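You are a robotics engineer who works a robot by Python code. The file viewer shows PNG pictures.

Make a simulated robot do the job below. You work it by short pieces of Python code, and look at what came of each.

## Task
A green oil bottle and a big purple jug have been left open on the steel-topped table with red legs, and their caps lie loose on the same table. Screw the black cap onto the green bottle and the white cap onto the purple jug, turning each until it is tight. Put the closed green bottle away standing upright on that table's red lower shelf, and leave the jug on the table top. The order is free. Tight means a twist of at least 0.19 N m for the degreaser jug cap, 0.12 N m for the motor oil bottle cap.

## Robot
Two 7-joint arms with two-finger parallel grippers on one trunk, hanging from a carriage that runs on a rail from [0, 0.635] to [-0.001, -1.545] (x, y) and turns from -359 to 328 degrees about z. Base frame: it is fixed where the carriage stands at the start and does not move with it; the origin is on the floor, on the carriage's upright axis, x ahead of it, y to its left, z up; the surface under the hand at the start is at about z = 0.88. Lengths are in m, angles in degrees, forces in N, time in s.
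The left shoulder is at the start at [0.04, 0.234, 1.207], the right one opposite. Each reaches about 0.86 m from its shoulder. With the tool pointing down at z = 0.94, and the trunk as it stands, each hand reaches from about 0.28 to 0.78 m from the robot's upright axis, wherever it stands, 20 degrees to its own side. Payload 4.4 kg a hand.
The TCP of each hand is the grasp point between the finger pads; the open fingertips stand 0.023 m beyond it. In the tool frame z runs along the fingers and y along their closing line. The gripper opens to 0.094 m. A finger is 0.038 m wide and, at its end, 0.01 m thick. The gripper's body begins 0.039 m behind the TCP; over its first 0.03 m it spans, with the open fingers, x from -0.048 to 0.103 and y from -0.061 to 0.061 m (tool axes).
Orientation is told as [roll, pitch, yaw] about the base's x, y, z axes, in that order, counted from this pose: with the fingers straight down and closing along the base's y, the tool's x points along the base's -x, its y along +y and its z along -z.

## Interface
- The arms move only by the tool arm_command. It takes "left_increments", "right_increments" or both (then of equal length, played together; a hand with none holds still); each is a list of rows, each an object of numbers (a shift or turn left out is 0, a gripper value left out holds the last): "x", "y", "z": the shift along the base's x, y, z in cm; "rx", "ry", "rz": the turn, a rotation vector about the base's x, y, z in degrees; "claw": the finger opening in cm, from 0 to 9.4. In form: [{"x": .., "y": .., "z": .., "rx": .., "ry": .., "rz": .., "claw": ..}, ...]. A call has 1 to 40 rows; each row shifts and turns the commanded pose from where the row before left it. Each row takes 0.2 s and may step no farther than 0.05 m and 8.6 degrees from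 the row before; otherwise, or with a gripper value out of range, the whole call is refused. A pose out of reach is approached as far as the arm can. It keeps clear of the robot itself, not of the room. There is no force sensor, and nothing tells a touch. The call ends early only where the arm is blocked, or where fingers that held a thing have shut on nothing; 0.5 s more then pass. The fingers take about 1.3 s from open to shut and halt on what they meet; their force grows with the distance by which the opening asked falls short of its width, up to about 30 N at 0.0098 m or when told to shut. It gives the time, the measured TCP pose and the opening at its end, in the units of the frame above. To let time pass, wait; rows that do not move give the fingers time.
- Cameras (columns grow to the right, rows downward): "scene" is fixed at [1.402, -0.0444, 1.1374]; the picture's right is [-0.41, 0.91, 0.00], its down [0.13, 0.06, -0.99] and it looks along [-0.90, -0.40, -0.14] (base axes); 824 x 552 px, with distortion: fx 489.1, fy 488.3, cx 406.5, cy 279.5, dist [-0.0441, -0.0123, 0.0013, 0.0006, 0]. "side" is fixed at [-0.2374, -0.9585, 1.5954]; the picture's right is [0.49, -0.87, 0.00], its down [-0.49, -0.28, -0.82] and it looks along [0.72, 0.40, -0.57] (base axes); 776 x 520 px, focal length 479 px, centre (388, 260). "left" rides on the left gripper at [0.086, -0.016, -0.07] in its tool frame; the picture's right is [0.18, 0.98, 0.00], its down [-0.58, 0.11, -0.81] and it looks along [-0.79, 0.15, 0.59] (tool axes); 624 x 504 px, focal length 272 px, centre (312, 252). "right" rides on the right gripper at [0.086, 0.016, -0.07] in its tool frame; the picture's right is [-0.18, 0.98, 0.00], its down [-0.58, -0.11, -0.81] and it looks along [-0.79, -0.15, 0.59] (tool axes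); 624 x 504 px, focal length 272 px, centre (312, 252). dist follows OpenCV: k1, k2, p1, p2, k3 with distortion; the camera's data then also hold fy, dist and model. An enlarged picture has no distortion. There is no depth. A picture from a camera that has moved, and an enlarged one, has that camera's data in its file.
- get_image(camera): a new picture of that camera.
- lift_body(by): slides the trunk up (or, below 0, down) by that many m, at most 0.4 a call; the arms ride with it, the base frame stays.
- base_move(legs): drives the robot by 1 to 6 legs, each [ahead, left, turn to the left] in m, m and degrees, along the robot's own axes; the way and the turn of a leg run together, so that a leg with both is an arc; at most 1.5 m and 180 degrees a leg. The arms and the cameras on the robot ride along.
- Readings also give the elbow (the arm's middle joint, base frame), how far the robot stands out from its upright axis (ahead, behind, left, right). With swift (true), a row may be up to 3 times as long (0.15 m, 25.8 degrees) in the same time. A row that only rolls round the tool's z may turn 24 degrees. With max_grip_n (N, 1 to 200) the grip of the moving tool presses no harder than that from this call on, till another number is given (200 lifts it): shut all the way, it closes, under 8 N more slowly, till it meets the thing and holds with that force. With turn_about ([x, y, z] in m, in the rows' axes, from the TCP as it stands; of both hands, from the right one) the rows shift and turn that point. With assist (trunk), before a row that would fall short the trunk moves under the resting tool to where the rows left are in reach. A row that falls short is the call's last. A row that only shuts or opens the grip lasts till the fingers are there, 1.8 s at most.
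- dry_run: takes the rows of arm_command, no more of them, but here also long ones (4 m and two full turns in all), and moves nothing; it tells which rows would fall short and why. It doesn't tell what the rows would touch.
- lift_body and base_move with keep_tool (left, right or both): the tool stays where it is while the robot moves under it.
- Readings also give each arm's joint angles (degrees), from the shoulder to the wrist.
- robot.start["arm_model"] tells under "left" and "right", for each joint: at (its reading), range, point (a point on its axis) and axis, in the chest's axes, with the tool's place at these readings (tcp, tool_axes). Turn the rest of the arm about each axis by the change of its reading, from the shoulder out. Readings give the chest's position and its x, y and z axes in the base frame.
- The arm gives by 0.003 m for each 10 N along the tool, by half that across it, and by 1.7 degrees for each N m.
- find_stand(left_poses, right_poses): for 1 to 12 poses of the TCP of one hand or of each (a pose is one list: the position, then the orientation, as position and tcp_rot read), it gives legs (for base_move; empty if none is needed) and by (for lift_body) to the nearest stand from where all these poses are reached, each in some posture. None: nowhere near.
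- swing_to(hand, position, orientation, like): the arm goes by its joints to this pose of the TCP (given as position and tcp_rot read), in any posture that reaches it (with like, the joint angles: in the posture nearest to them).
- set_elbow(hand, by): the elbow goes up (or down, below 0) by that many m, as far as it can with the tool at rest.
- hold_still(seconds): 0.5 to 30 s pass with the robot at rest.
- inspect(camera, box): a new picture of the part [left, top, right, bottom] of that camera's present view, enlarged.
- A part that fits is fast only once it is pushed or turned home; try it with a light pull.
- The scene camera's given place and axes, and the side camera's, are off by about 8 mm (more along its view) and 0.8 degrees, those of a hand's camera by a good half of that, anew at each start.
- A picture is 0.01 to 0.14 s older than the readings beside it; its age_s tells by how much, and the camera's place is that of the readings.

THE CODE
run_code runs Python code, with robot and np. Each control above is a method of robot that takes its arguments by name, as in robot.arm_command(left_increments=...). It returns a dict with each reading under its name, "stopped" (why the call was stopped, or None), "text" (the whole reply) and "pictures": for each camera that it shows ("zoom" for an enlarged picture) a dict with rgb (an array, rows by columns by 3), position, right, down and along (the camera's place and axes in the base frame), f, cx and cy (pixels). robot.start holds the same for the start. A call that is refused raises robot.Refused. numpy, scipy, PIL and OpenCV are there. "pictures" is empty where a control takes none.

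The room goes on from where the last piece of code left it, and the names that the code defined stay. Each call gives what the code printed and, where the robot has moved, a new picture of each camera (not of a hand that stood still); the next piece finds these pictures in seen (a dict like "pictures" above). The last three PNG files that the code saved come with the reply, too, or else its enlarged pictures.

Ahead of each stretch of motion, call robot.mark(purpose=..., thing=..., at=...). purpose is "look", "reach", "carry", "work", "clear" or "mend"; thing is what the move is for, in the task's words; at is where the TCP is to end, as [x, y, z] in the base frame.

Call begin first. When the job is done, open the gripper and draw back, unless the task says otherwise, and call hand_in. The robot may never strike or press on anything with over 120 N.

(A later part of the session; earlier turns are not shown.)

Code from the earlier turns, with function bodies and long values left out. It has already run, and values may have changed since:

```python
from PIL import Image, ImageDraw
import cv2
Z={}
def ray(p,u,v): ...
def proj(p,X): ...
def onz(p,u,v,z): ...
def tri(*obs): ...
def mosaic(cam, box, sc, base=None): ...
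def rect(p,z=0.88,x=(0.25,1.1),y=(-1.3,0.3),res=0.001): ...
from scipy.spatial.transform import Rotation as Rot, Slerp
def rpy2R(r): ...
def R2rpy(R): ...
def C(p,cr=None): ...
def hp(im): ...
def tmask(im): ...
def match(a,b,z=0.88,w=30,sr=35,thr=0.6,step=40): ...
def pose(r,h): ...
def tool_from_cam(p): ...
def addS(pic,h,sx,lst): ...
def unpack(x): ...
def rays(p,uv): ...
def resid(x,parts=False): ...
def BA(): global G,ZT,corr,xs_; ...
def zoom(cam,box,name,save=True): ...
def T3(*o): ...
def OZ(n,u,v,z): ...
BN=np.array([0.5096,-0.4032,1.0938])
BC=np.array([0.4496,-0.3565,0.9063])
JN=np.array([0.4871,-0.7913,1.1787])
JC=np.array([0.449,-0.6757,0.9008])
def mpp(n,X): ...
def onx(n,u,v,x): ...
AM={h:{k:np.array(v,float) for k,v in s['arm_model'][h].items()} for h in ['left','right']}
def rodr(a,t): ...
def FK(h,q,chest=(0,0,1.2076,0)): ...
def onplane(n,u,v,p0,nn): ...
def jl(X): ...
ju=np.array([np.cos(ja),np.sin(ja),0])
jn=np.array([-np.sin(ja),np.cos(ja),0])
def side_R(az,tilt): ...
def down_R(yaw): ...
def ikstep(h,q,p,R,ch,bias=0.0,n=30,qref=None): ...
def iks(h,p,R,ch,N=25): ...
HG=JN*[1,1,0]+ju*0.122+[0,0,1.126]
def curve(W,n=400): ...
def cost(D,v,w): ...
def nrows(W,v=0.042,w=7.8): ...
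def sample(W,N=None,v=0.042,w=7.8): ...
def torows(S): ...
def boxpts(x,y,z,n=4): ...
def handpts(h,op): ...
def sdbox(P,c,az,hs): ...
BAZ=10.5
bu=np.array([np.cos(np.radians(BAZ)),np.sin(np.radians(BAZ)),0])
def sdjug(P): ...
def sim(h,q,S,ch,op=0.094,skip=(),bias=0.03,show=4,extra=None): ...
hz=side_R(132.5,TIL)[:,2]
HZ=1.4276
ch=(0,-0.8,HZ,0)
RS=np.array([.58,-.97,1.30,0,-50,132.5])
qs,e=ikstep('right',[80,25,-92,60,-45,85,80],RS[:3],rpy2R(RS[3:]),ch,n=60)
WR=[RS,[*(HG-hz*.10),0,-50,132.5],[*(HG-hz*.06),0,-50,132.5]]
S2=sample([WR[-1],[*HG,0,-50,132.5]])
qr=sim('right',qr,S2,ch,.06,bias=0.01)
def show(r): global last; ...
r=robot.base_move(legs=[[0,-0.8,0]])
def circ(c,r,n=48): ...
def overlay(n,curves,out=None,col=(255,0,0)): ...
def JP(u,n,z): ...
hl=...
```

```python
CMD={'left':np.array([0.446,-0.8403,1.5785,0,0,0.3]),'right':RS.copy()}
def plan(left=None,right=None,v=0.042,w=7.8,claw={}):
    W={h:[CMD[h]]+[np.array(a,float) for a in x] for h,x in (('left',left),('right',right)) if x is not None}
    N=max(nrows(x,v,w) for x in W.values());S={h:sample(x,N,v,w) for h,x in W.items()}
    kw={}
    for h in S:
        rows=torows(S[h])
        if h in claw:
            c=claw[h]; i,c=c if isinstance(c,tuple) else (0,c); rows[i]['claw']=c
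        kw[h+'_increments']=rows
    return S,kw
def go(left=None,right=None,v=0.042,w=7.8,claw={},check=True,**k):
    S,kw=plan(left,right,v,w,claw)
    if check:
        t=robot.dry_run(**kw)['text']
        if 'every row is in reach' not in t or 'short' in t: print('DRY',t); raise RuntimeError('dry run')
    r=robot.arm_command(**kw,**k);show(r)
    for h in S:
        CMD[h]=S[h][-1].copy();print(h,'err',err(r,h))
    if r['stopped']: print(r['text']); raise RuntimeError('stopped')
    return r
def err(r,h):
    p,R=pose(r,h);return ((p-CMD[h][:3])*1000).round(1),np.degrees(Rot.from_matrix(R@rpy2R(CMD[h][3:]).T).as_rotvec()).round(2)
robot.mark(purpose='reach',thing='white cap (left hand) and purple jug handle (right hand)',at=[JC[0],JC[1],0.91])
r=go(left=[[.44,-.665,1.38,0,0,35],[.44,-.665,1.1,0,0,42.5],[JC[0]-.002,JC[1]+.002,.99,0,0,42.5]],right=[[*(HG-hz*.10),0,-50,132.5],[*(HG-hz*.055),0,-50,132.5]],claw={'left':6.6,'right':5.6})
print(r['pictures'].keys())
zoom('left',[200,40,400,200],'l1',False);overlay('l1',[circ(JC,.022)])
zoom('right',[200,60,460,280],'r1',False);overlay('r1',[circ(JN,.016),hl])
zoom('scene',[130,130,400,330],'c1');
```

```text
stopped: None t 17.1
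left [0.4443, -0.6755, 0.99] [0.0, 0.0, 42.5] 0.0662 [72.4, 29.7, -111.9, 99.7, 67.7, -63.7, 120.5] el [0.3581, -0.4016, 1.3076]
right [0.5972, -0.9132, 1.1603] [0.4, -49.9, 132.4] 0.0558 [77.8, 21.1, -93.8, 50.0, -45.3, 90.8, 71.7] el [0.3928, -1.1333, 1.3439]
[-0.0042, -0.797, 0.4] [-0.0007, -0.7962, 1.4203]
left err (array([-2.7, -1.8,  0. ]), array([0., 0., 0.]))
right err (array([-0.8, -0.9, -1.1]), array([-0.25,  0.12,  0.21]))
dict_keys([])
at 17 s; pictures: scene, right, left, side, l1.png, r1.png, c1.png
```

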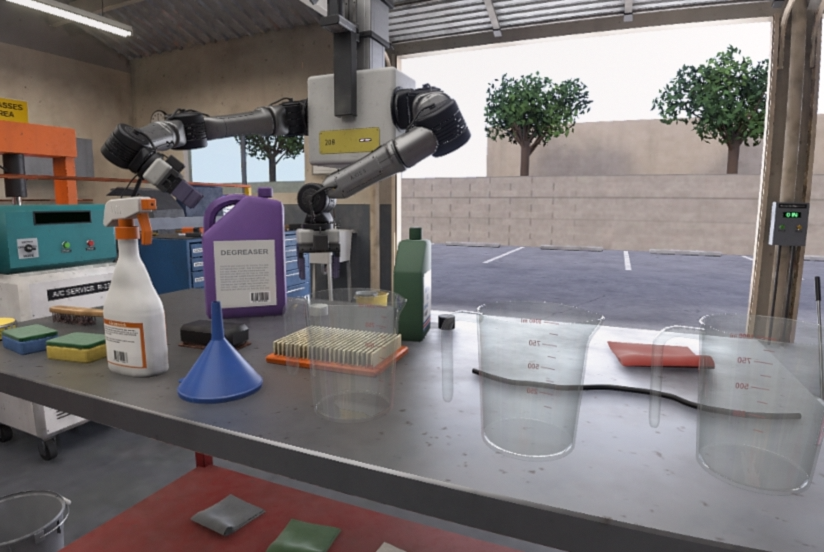

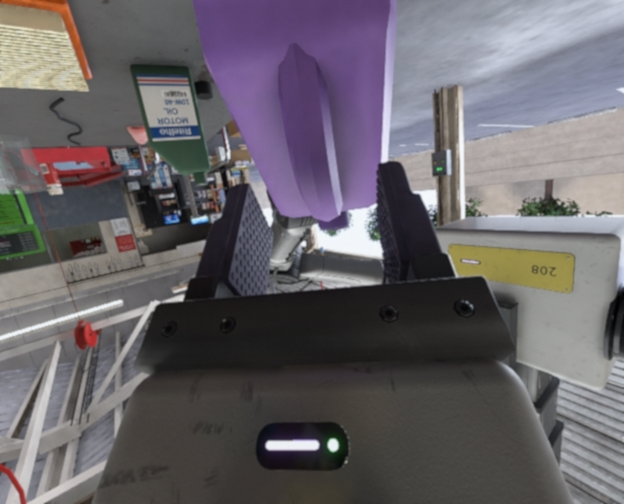

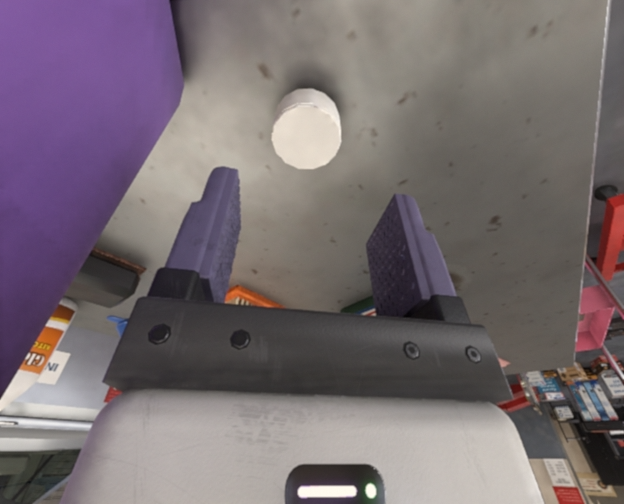

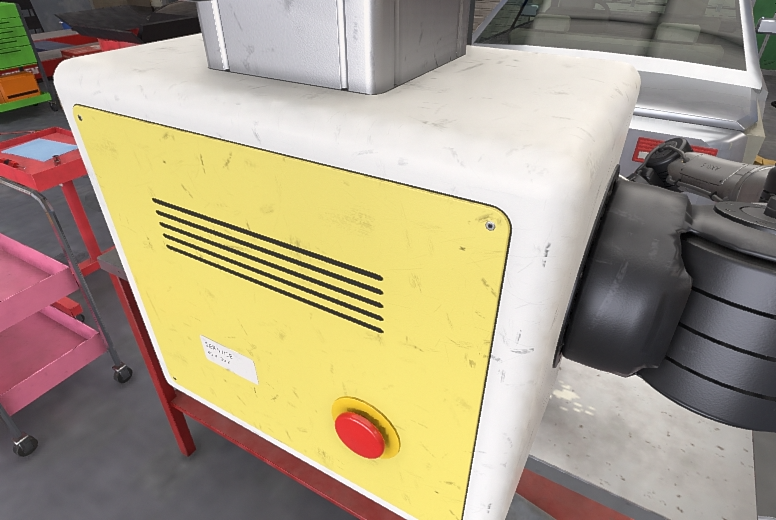

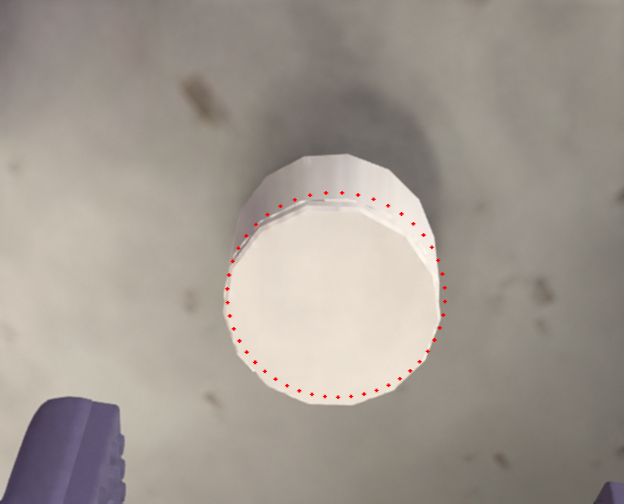

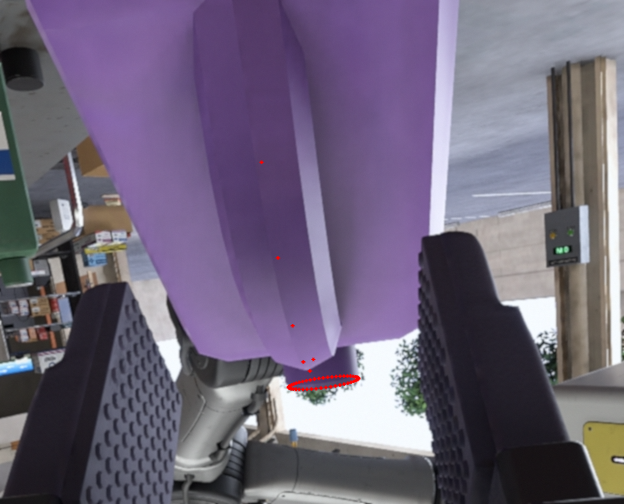

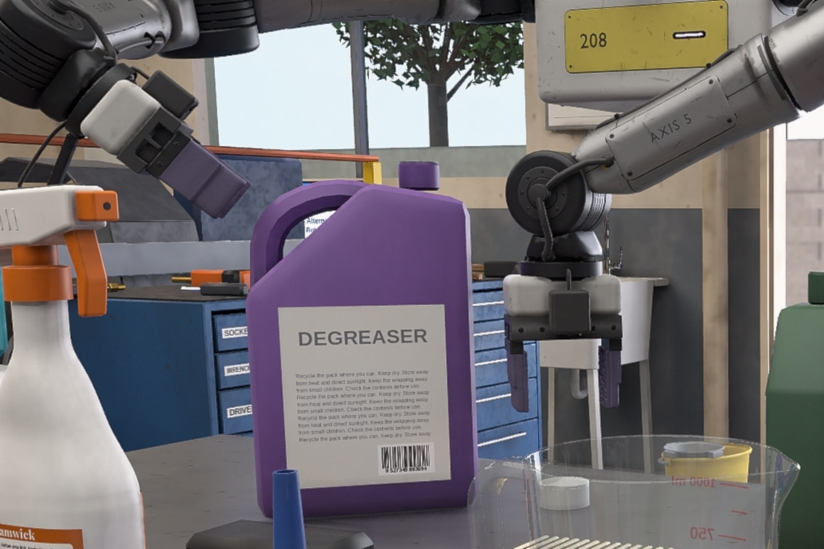

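```python
def fitc(n,pts,z):
    P=np.array([OZ(n,u,v,z) for u,v in pts])[:,:2]
    x=np.linalg.lstsq(np.c_[2*P,np.ones(len(P))],(P**2).sum(1),rcond=None)[0]
    return np.r_[x[:2],z],np.sqrt(x[2]+x[:2]@x[:2])
c,rad=fitc('l1',[(224,308),(309,404),(353,405),(441,320),(427,362),(394,391),(266,386),(238,354),(312,200),(262,222)],0.900)
tl,Rl=tool_from_cam(Z['l1']);print(c,rad,tl,R2rpy(Rl),c-tl)
tr,Rr=tool_from_cam(Z['r1']);print(tr,R2rpy(Rr),jl(tr))
for a,b in [((204,160),(317,150)),((228,255),(331,245))]:
    print([jl(onplane('r1',*q,JP(.127,0,0),ju)) for q in (a,b)])
zoom('scene',[280,235,360,325],'c2',False)
def tips(t,R,op): return np.array([t+R@[sx*G[4],sy*(op/2+G[5]),G[6]] for sx in (1,-1) for sy in (1,-1)]+[t+R@[sx*G[0],sy*G[k],G[3]] for sx in (1,-1) for sy in (1,-1) for k in (1,2)])
overlay('c2',[tips(tl,Rl,.066),circ(JC,.022)]);
```

```text
[ 0.4509 -0.674   0.9   ] 0.022764303602909413 [ 0.4459 -0.6755  0.992 ] [ 0.1386  0.0065 42.5589] [ 0.005   0.0015 -0.092 ]
[ 0.5983 -0.9145  1.1599] [  0.5263 -49.9574 132.1714] [ 0.1659 -0.0013  1.1599]
[array([0.127 , 0.0148, 1.104 ]), array([ 0.127 , -0.0122,  1.1063])]
[array([0.127 , 0.0124, 1.1264]), array([ 0.127 , -0.0129,  1.1278])]
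at 17 s; pictures: c2.png
```

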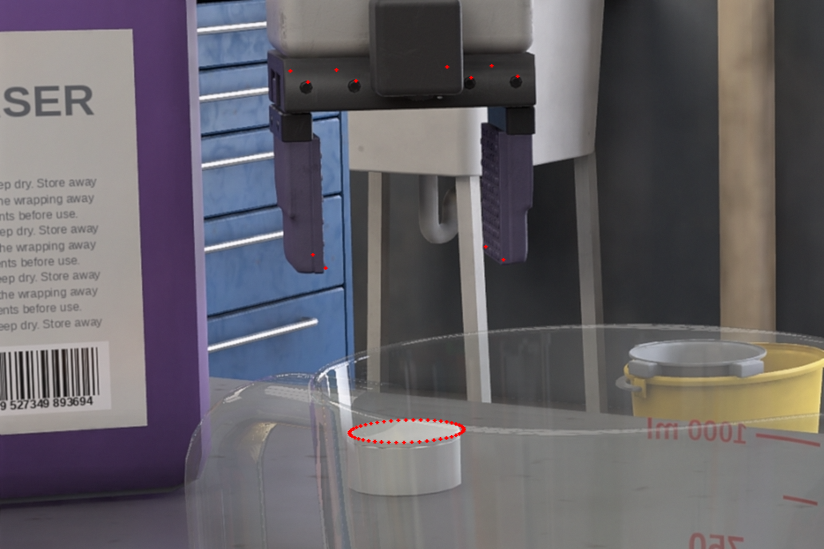

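```python
CMD['left'][:3]=[0.4452,-0.6755,0.9902]
CMD['right'][:3]=[0.5976,-0.9138,1.1603];CMD['right'][3:]=[0.4,-49.9,132.3]
r=go(left=[[0.4494,-0.6751,0.9095,0,0,42.5]],right=[[*(HG+jn*0.0003),0,-50,132.5]],v=0.025)
r=robot.arm_command(left_increments=[{'claw':0}],right_increments=[{'claw':0}],max_grip_n=16);show(r);print(err(r,'left'),err(r,'right'))
zoom('left',[200,130,420,310],'l1',False);tl,Rl=tool_from_cam(Z['l1']);overlay('l1',[circ(tl-[0,0,.009],.022)])
zoom('scene',[280,250,360,340],'c2',False);overlay('c2',[tips(tl,Rl,r['left_opening']),circ(JC,.022)]);print(tl)
zoom('scene',[185,160,305,250],'c1',False);overlay('c1',[circ(JN,.016),hl]);
```

```text
stopped: None t 18.7
left [0.4504, -0.6749, 0.9086] [0.0, 0.0, 42.5] 0.0662 [64.5, 24.8, -113.9, 85.9, 64.9, -56.1, 116.1] el [0.3501, -0.4295, 1.2621]
right [0.5689, -0.8799, 1.127] [-0.6, -50.2, 133.1] 0.0558 [74.2, 21.2, -94.3, 56.7, -46.7, 83.3, 73.7] el [0.3871, -1.1371, 1.3263]
[-0.0042, -0.797, 0.4] [0.0003, -0.7971, 1.4262]
left err (array([ 1. ,  0.2, -0.9]), array([0., 0., 0.]))
right err (array([-0.8,  1.1,  1. ]), array([ 0.41, -0.15,  0.14]))
stopped: None t 20.6
left [0.4503, -0.6748, 0.9084] [0.0, 0.0, 42.5] 0.0429 [64.4, 24.8, -113.9, 85.9, 64.9, -56.1, 116.1] el [0.3501, -0.4295, 1.2621]
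right [0.5692, -0.8795, 1.1269] [-0.6, -50.2, 133.1] 0.0258 [74.2, 21.1, -94.3, 56.6, -46.7, 83.3, 73.7] el [0.3871, -1.1371, 1.3263]
[-0.0042, -0.797, 0.4] [0.0003, -0.797, 1.4262]
(array([ 0.9,  0.3, -1.1]), array([0., 0., 0.])) (array([-0.5,  1.5,  0.9]), array([ 0.41, -0.15,  0.14]))
[ 0.452  -0.6737  0.9094]
at 21 s; pictures: scene, right, left, side, l1.png, c2.png, c1.png
```

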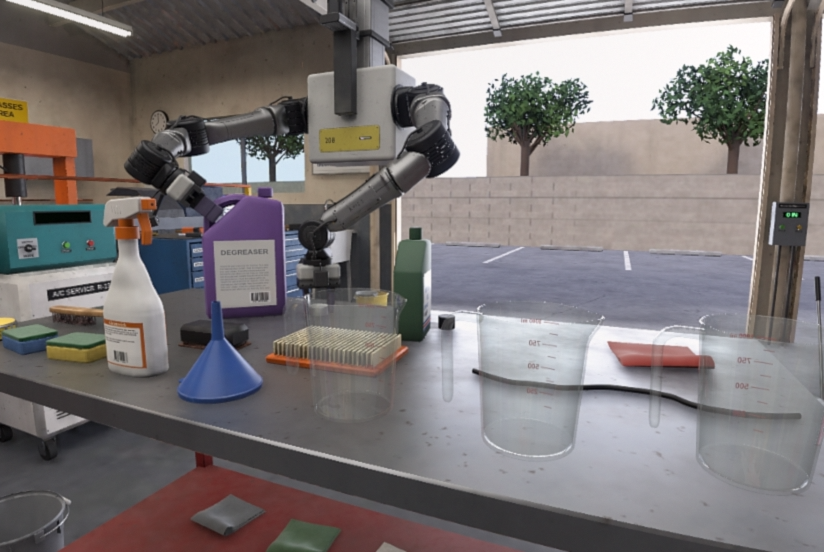

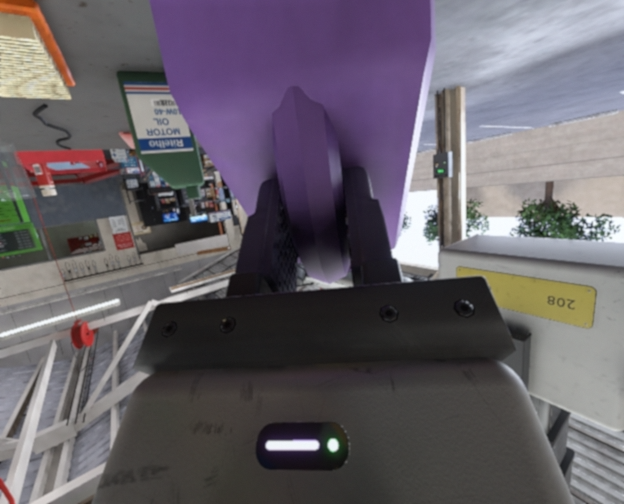

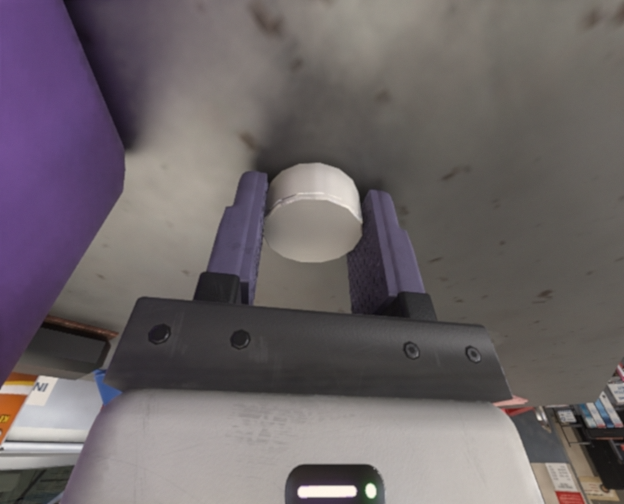

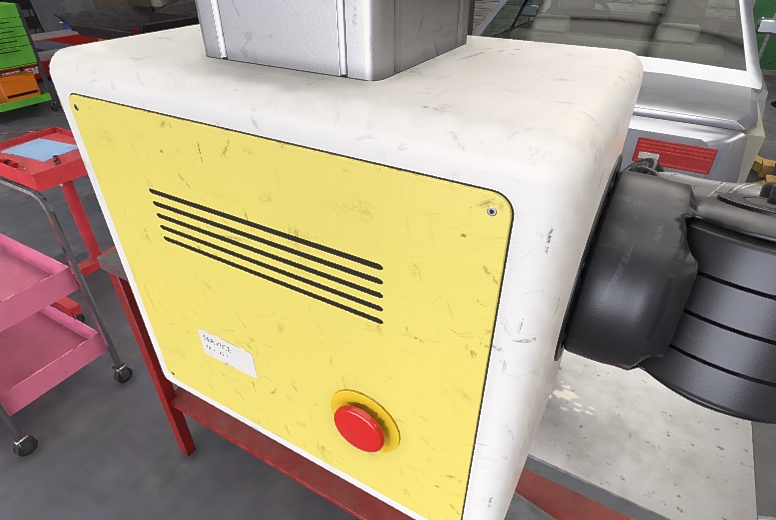

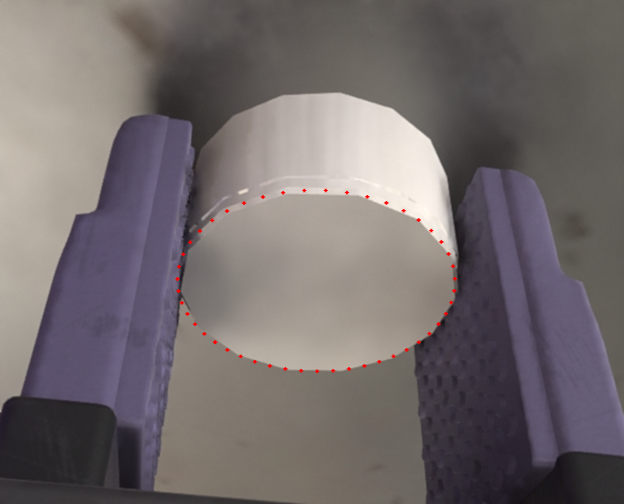

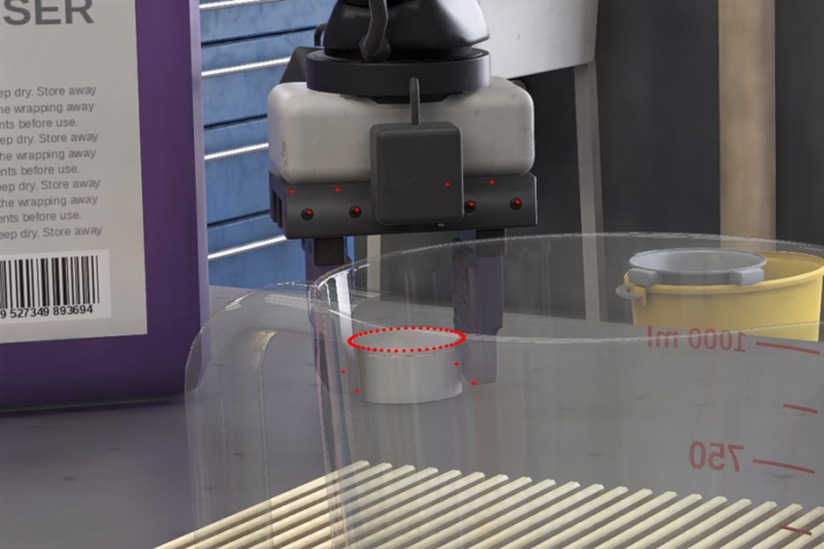

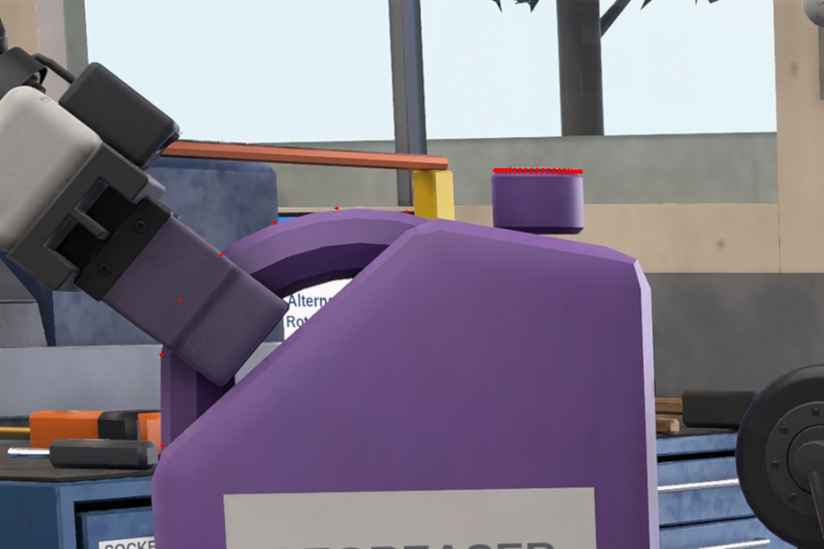

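```python
robot.mark(purpose='carry',thing='white cap',at=[JN[0],JN[1],1.195])
r=go(left=[[.444,-.669,1.1,0,0,42.5],[.446,-.672,1.255,0,0,50],[JN[0],JN[1],1.26,0,0,78],[JN[0],JN[1],1.219,0,0,78]])
zoom('left',[200,110,420,290],'l1',False);tl,Rl=tool_from_cam(Z['l1']);overlay('l1',[circ(tl-[0,0,.009],.022),circ(tl-[0,0,1.219-JN[2]],.016)])
zoom('scene',[215,125,315,225],'c2',False);overlay('c2',[tips(CMD['left'][:3],Rl,r['left_opening']),circ(JN,.016)]);print(tl)
```

```text
stopped: None t 23.9
left [0.4906, -0.79, 1.2197] [-0.1, -0.1, 77.9] 0.0429 [92.2, 17.3, -100.1, 98.1, 90.7, -80.5, 158.1] el [0.4046, -0.4792, 1.4331]
right [0.5692, -0.8795, 1.1269] [-0.5, -50.3, 133.1] 0.0258 [74.4, 21.1, -94.7, 56.5, -46.3, 83.3, 73.6] el [0.3876, -1.1356, 1.3277]
[-0.0042, -0.797, 0.4] [0.0004, -0.7971, 1.4258]
left err (array([3.5, 1.3, 0.7]), array([ 0.08, -0.12, -0.1 ]))
[ 0.4911 -0.7909  1.2195]
at 24 s; pictures: scene, left, side, l1.png, c2.png
```

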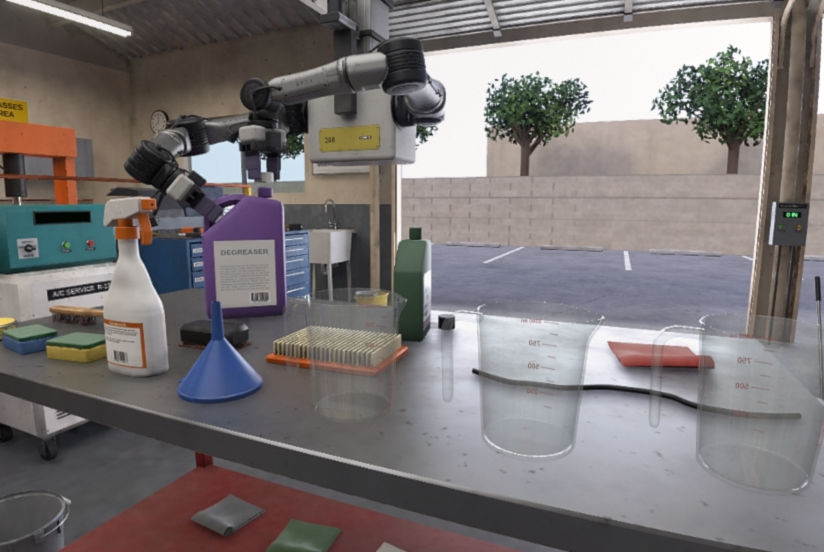

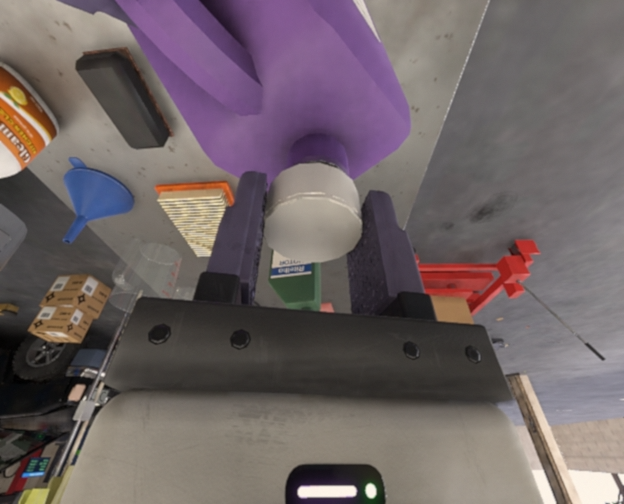

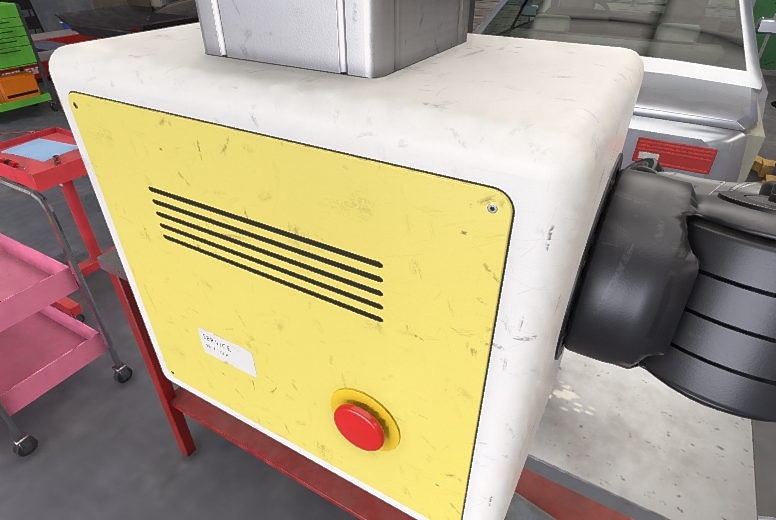

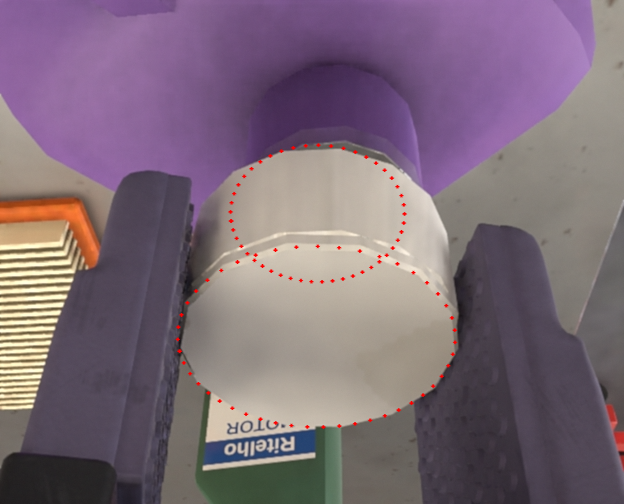

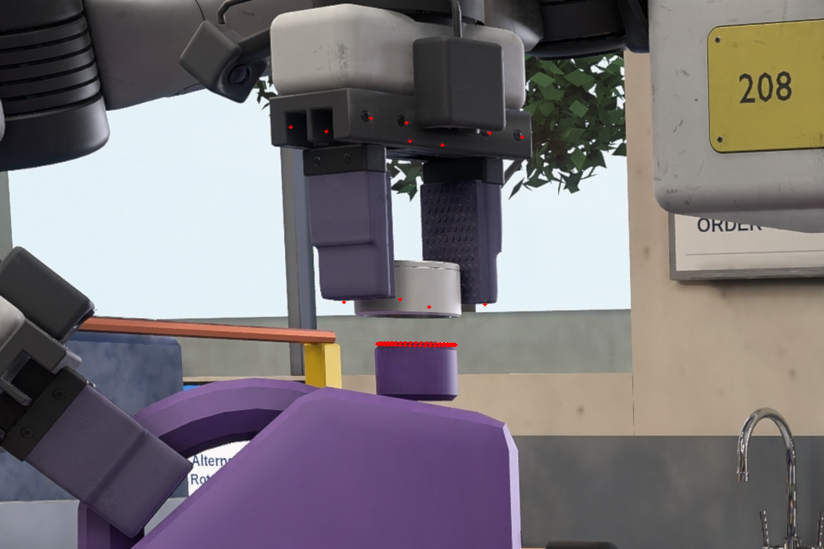

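```python
zoom('left',[275,120,365,195],'l1',True)
p=zoom('scene',[245,168,285,202],'c2',True)
print(mpp('c2',JN))
```

```text
0.00015969416613818203
at 24 s; pictures: l1.png, c2.png
```

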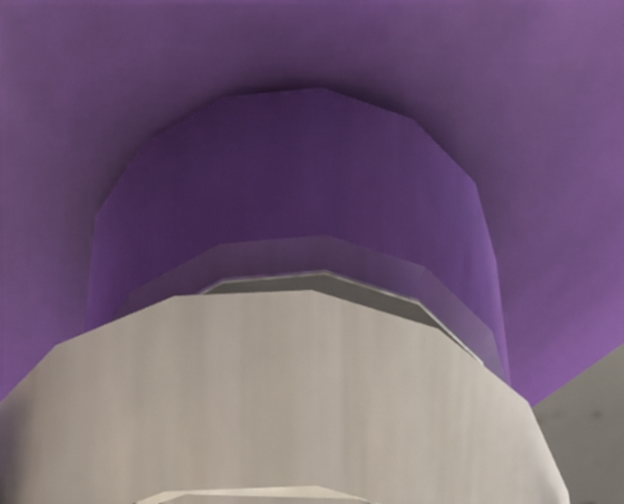

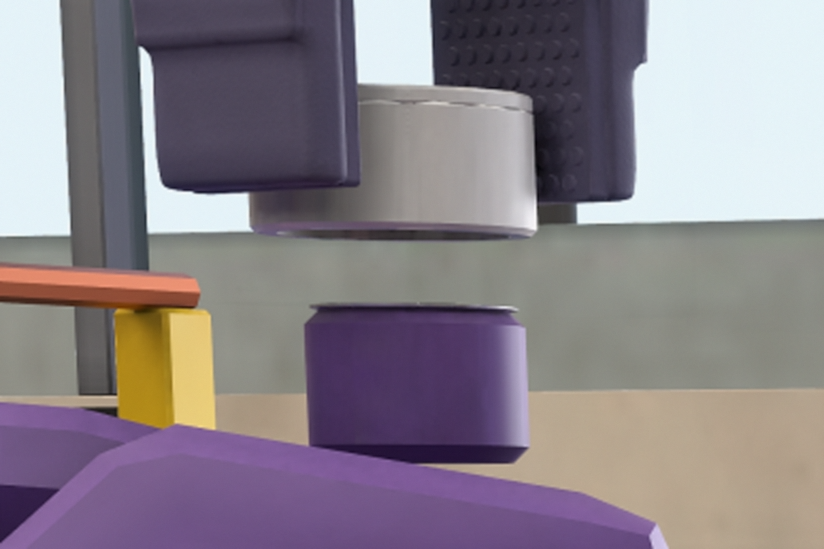

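```python
tl,Rl=tool_from_cam(Z['l1'])
c1,r1=fitc('l1',[(55,345),(174,296),(314,290),(440,329),(528,402)],tl[2]-.030)
c2,r2=fitc('l1',[(221,245),(327,236),(424,266),(489,329),(133,290)],tl[2]-.030-.0117-.0027)
c3,r3=fitc('l1',[(95,215),(136,148),(220,97),(320,87),(413,120),(475,182)],tl[2]-.030-.0117-.0225)
print(c1-tl,r1,c2-tl,r2,c3-tl,r3)
def lat(n,u,v,X):
    o=C(n)['position'];d=(X-o)*[1,1,0];d/=np.linalg.norm(d);l=np.array([d[1],-d[0],0]);P=onplane(n,u,v,X,d);return (P-X)@l,P[2],l
print(lat('c2',393.5,233,JN),lat('c2',415,325,JN),lat('c2',414,306,JN))
```

```text
[-0.0003 -0.0004 -0.03  ] 0.02245564569278561 [-0.0027  0.0003 -0.0444] 0.017151994221398126 [-0.0027  0.0007 -0.0642] 0.01731908341137477
(np.float64(-0.0030941473289492457), np.float64(1.1907409803500209), array([-0.6342,  0.7731,  0.    ])) (np.float64(-0.00036061188102237934), np.float64(1.1763613365732983), array([-0.6342,  0.7731,  0.    ])) (np.float64(-0.00039827913638592775), np.float64(1.1793441915769003), array([-0.6342,  0.7731,  0.    ]))
at 24 s; pictures: none, as the robot has not moved
```

```python
CMD['left'][:3]=[JN[0]+.0027,JN[1]-.0009,1.2203]
r=go(left=[[JN[0],JN[1],1.216,0,0,80],[JN[0],JN[1],1.208,0,0,82],[JN[0],JN[1],1.196,0,0,82]],v=0.006)
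zoom('left',[245,130,385,270],'l1',True)
p=zoom('scene',[245,168,285,202],'c2',True)
```

```text
stopped: None t 25.5
left [0.4882, -0.7898, 1.1953] [-0.1, -0.1, 81.9] 0.0429 [90.1, 17.3, -101.2, 98.1, 88.4, -79.0, 162.6] el [0.4065, -0.4782, 1.4188]
right [0.5692, -0.8795, 1.1269] [-0.5, -50.3, 133.0] 0.0258 [74.4, 21.1, -94.7, 56.6, -46.3, 83.3, 73.7] el [0.3866, -1.1348, 1.3241]
[-0.0042, -0.797, 0.4] [0.0001, -0.7969, 1.4257]
left err (array([ 1.1,  1.5, -0.7]), array([ 0.09, -0.11, -0.1 ]))
at 26 s; pictures: scene, left, side, l1.png, c2.png
```

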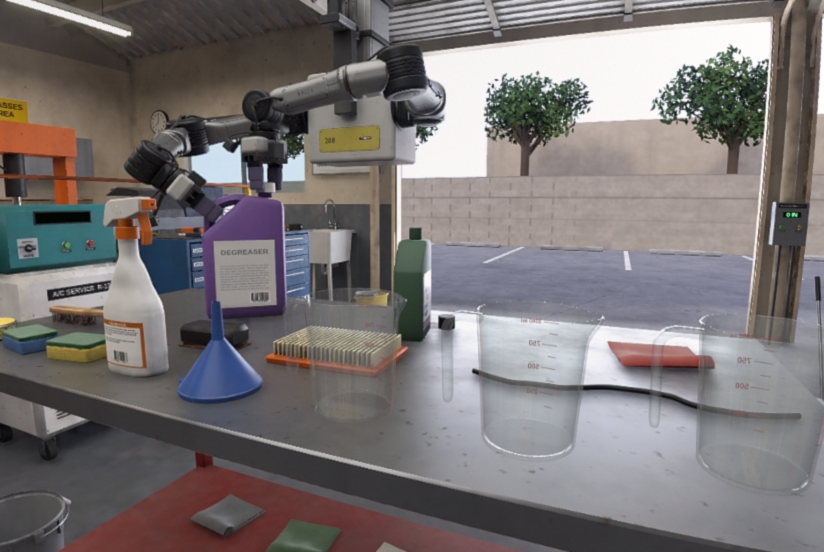

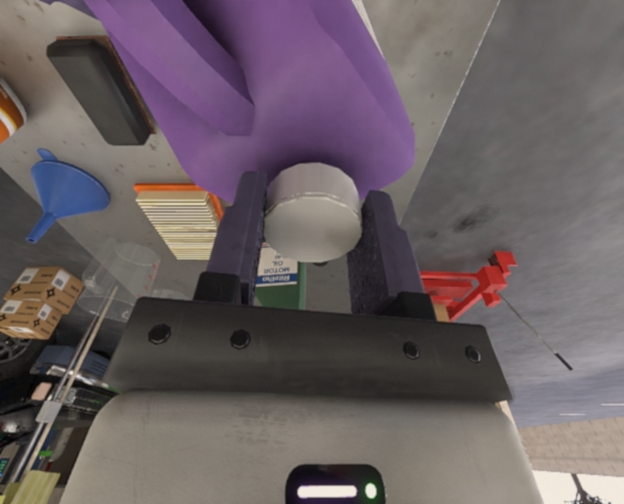

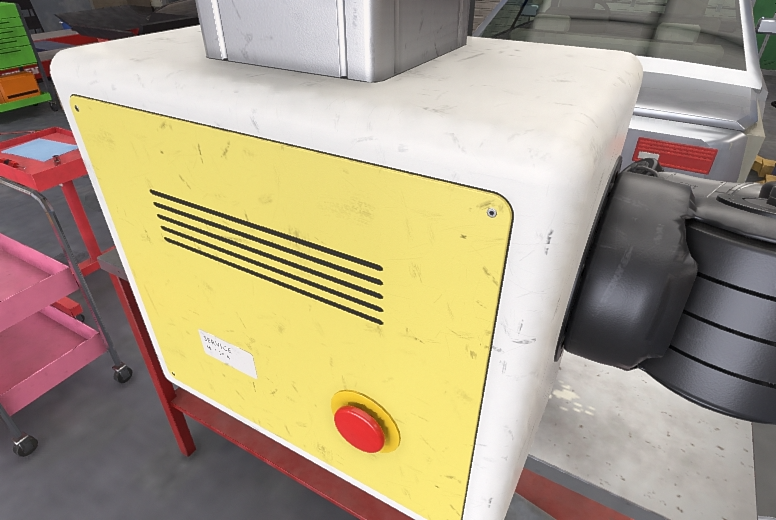

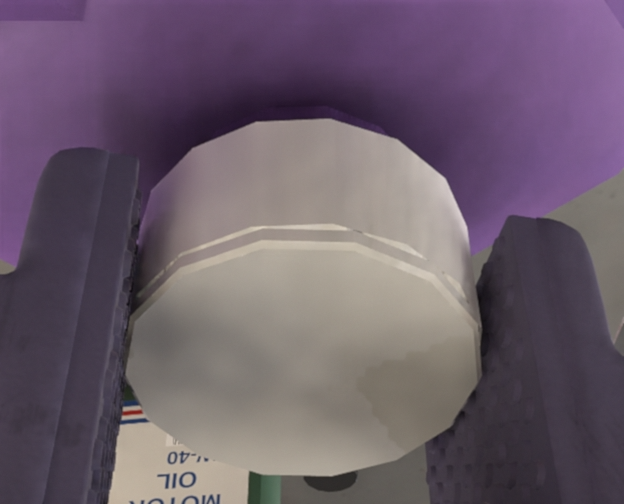

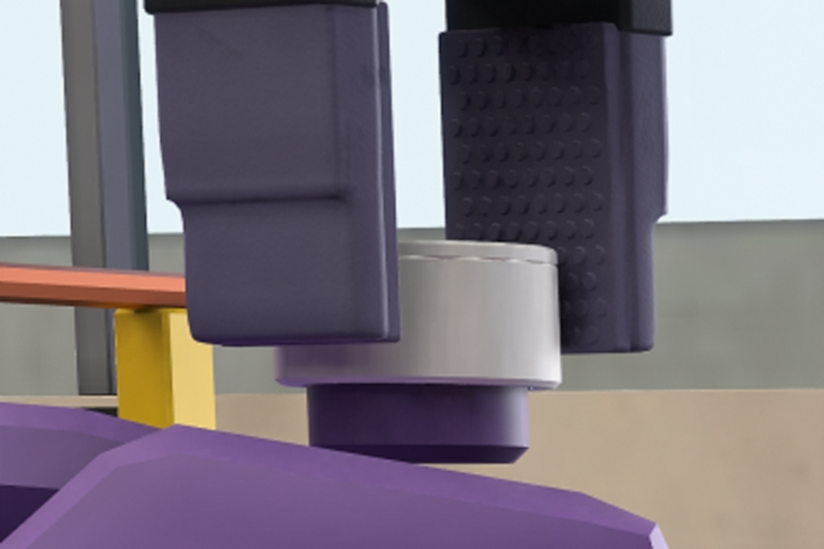

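```python
Z['l_ref']=Z['l1']
r=go(left=[[JN[0],JN[1],1.191,0,0,82]],v=0.006)
def look():
    a=zoom('left',[245,130,385,270],'l1',False);b=zoom('scene',SB,'c2',False)
    im=np.zeros((549,1448,3),np.uint8);im[:504,:624]=a['rgb'];im[:,624:]=b['rgb'];Image.fromarray(im).save('look.png')
SB=[245,168,285,202];look()
```

```text
stopped: None t 26.2
left [0.4881, -0.7898, 1.1952] [-0.2, -0.1, 81.9] 0.0429 [90.0, 17.3, -101.2, 98.2, 88.3, -79.0, 162.7] el [0.4065, -0.4782, 1.4188]
right [0.5692, -0.8795, 1.1269] [-0.5, -50.3, 133.0] 0.0258 [74.4, 21.1, -94.7, 56.6, -46.3, 83.3, 73.6] el [0.3844, -1.1362, 1.3278]
[-0.0042, -0.797, 0.4] [0.0003, -0.7967, 1.4259]
left err (array([1. , 1.5, 4.2]), array([ 0.07, -0.21, -0.1 ]))
at 26 s; pictures: scene, side, look.png
```

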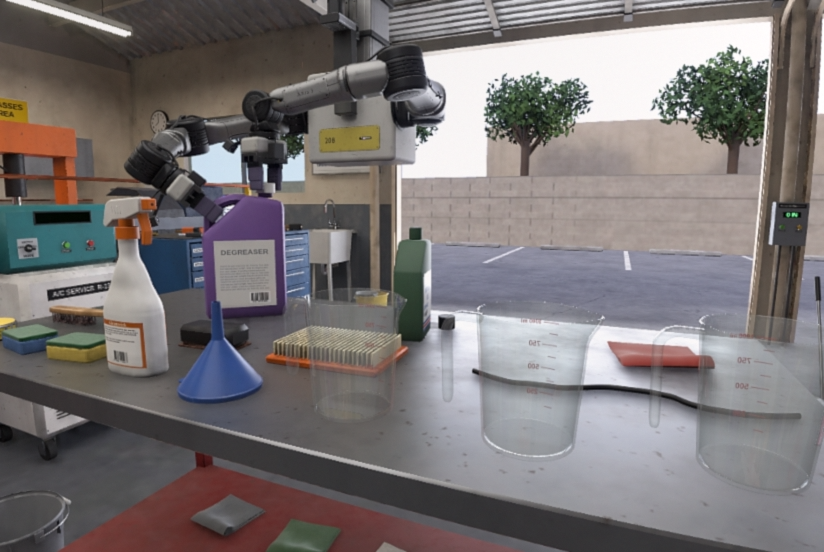

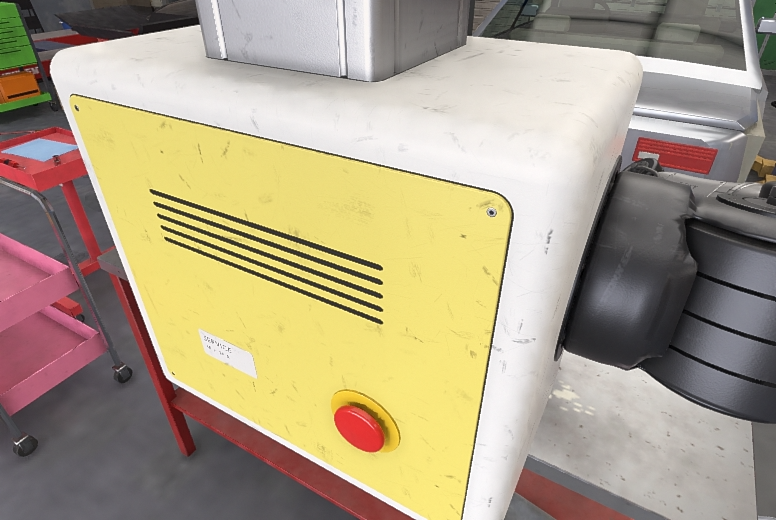

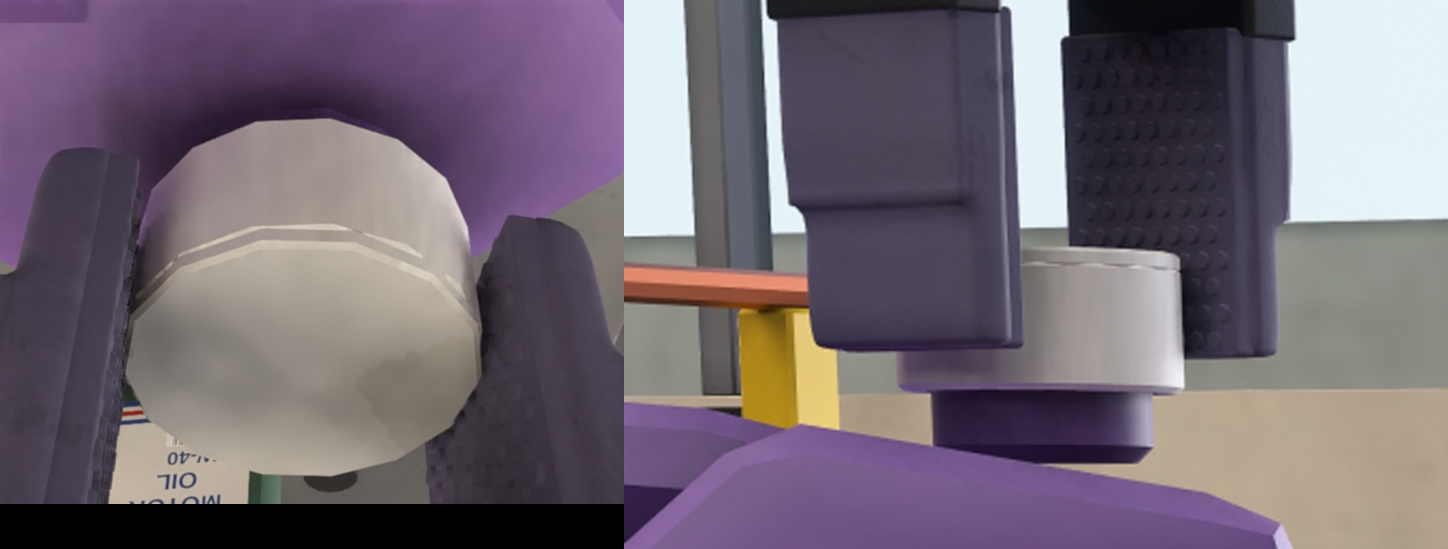

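```python
def turn(deg,step=15,h='left',**k):
    n=int(np.ceil(abs(deg)/step))+1;i=np.arange(n);sp=np.minimum(1,np.minimum(i+1,n-i)/2.);d=sp/sp.sum()*deg
    kw={h+'_increments':[{'rz':round(float(a),4)} for a in d]}
    t=robot.dry_run(**kw)['text']
    if 'every row is in reach' not in t or 'short' in t: print('DRY',t); raise RuntimeError('dry')
    r=robot.arm_command(**kw,**k);CMD[h][5]+=deg;show(r);print(err(r,'left'),err(r,'right'))
    if r['stopped']: print(r['text'])
    return r
robot.mark(purpose='work',thing='white cap on the purple jug',at=[JN[0],JN[1],1.191])
r=turn(-250);look()
```

```text
stopped: None t 30.2
left [0.486, -0.7911, 1.1927] [0.2, -0.4, -167.9] 0.0429 [90.8, 16.9, -102.7, 98.1, 89.2, -77.3, -87.0] el [0.4062, -0.4794, 1.4244]
right [0.5692, -0.8795, 1.1269] [-0.5, -50.3, 133.0] 0.0258 [74.4, 21.0, -94.7, 56.4, -46.4, 83.3, 73.5] el [0.3879, -1.134, 1.3281]
[-0.0042, -0.7969, 0.5] [0.0, -0.7972, 1.427]
(array([-1.1,  0.2,  1.7]), array([-0.28,  0.35,  0.1 ])) (array([-0.5,  1.5,  0.9]), array([ 0.44, -0.03,  0.12]))
at 30 s; pictures: scene, left, side, look.png
```

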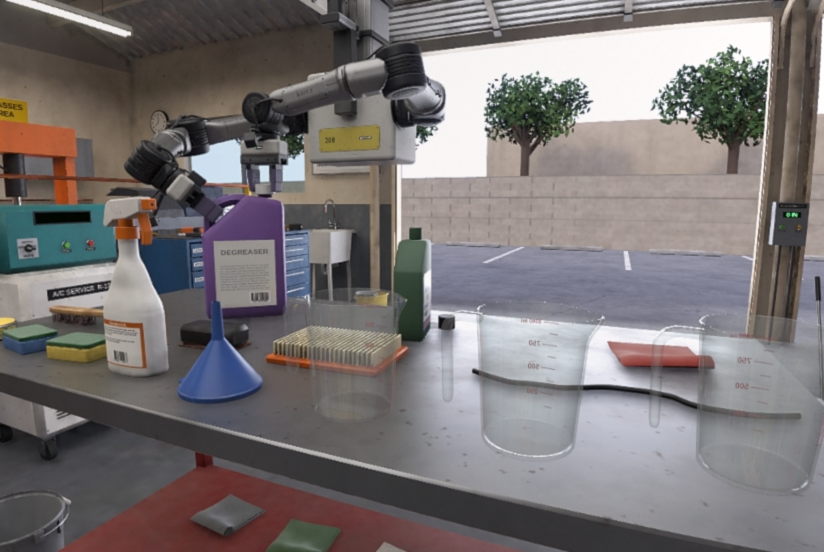

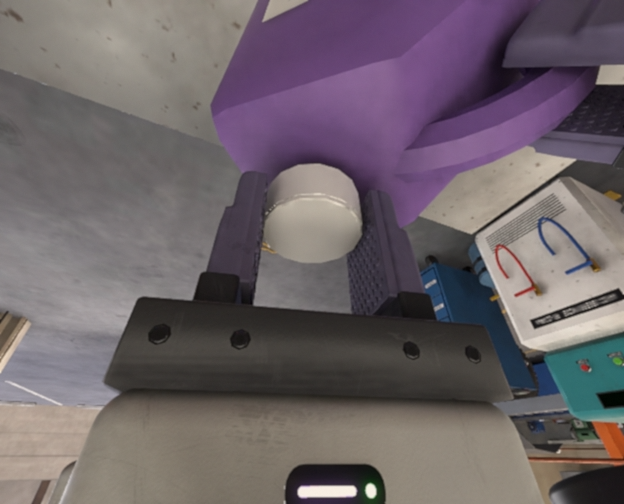

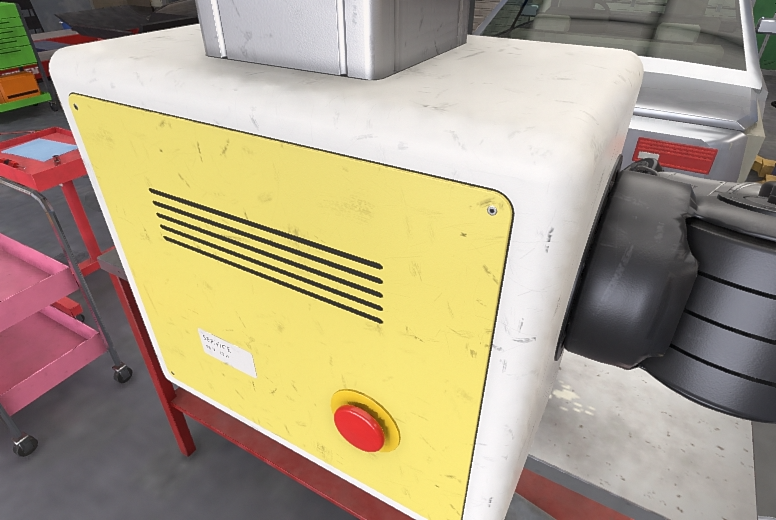

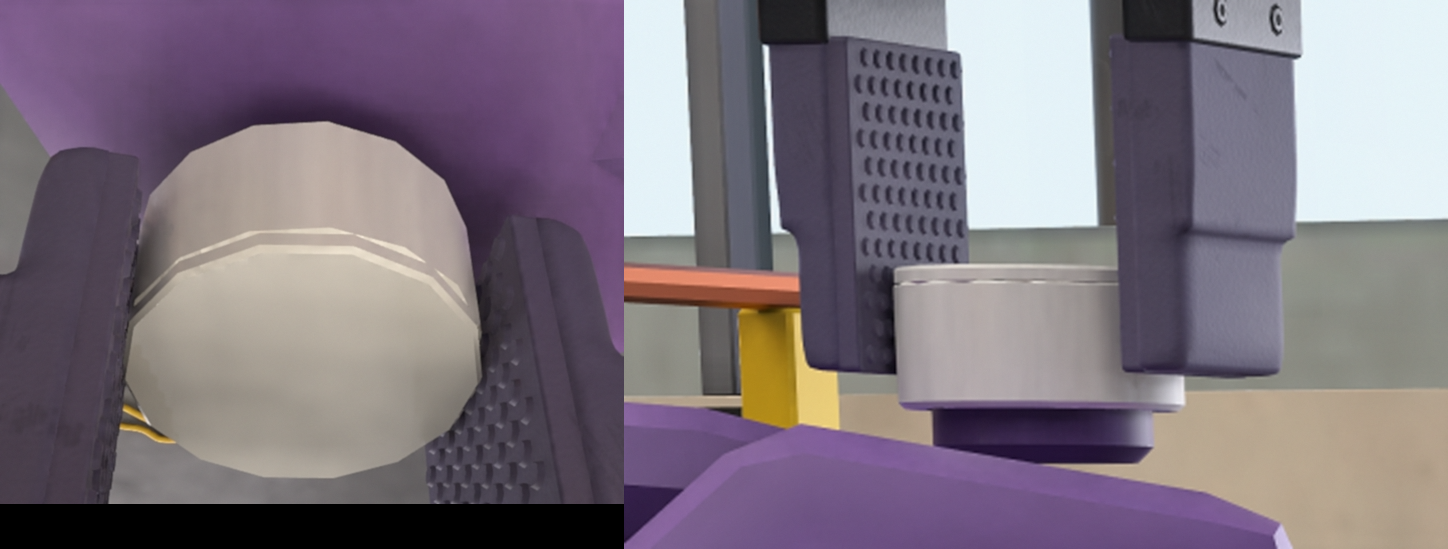

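```python
r=turn(-78);look()
```

```text
stopped: None t 32.2
left [0.4854, -0.7886, 1.1905] [0.0, 0.1, 114.4] 0.042 [90.7, 16.9, -103.0, 98.0, 88.9, -77.2, -164.8] el [0.4062, -0.4794, 1.4244]
right [0.5689, -0.8796, 1.1268] [-0.4, -50.2, 133.0] 0.0258 [74.3, 21.0, -94.8, 56.4, -46.4, 83.3, 73.6] el [0.3874, -1.1359, 1.3276]
[-0.0042, -0.797, 0.4] [0.0007, -0.7964, 1.4278]
(array([-1.7,  2.7, -0.5]), array([-0.09, -0.04,  0.4 ])) (array([-0.8,  1.4,  0.8]), array([ 0.32, -0.05,  0.19]))
at 32 s; pictures: scene, left, side, look.png
```

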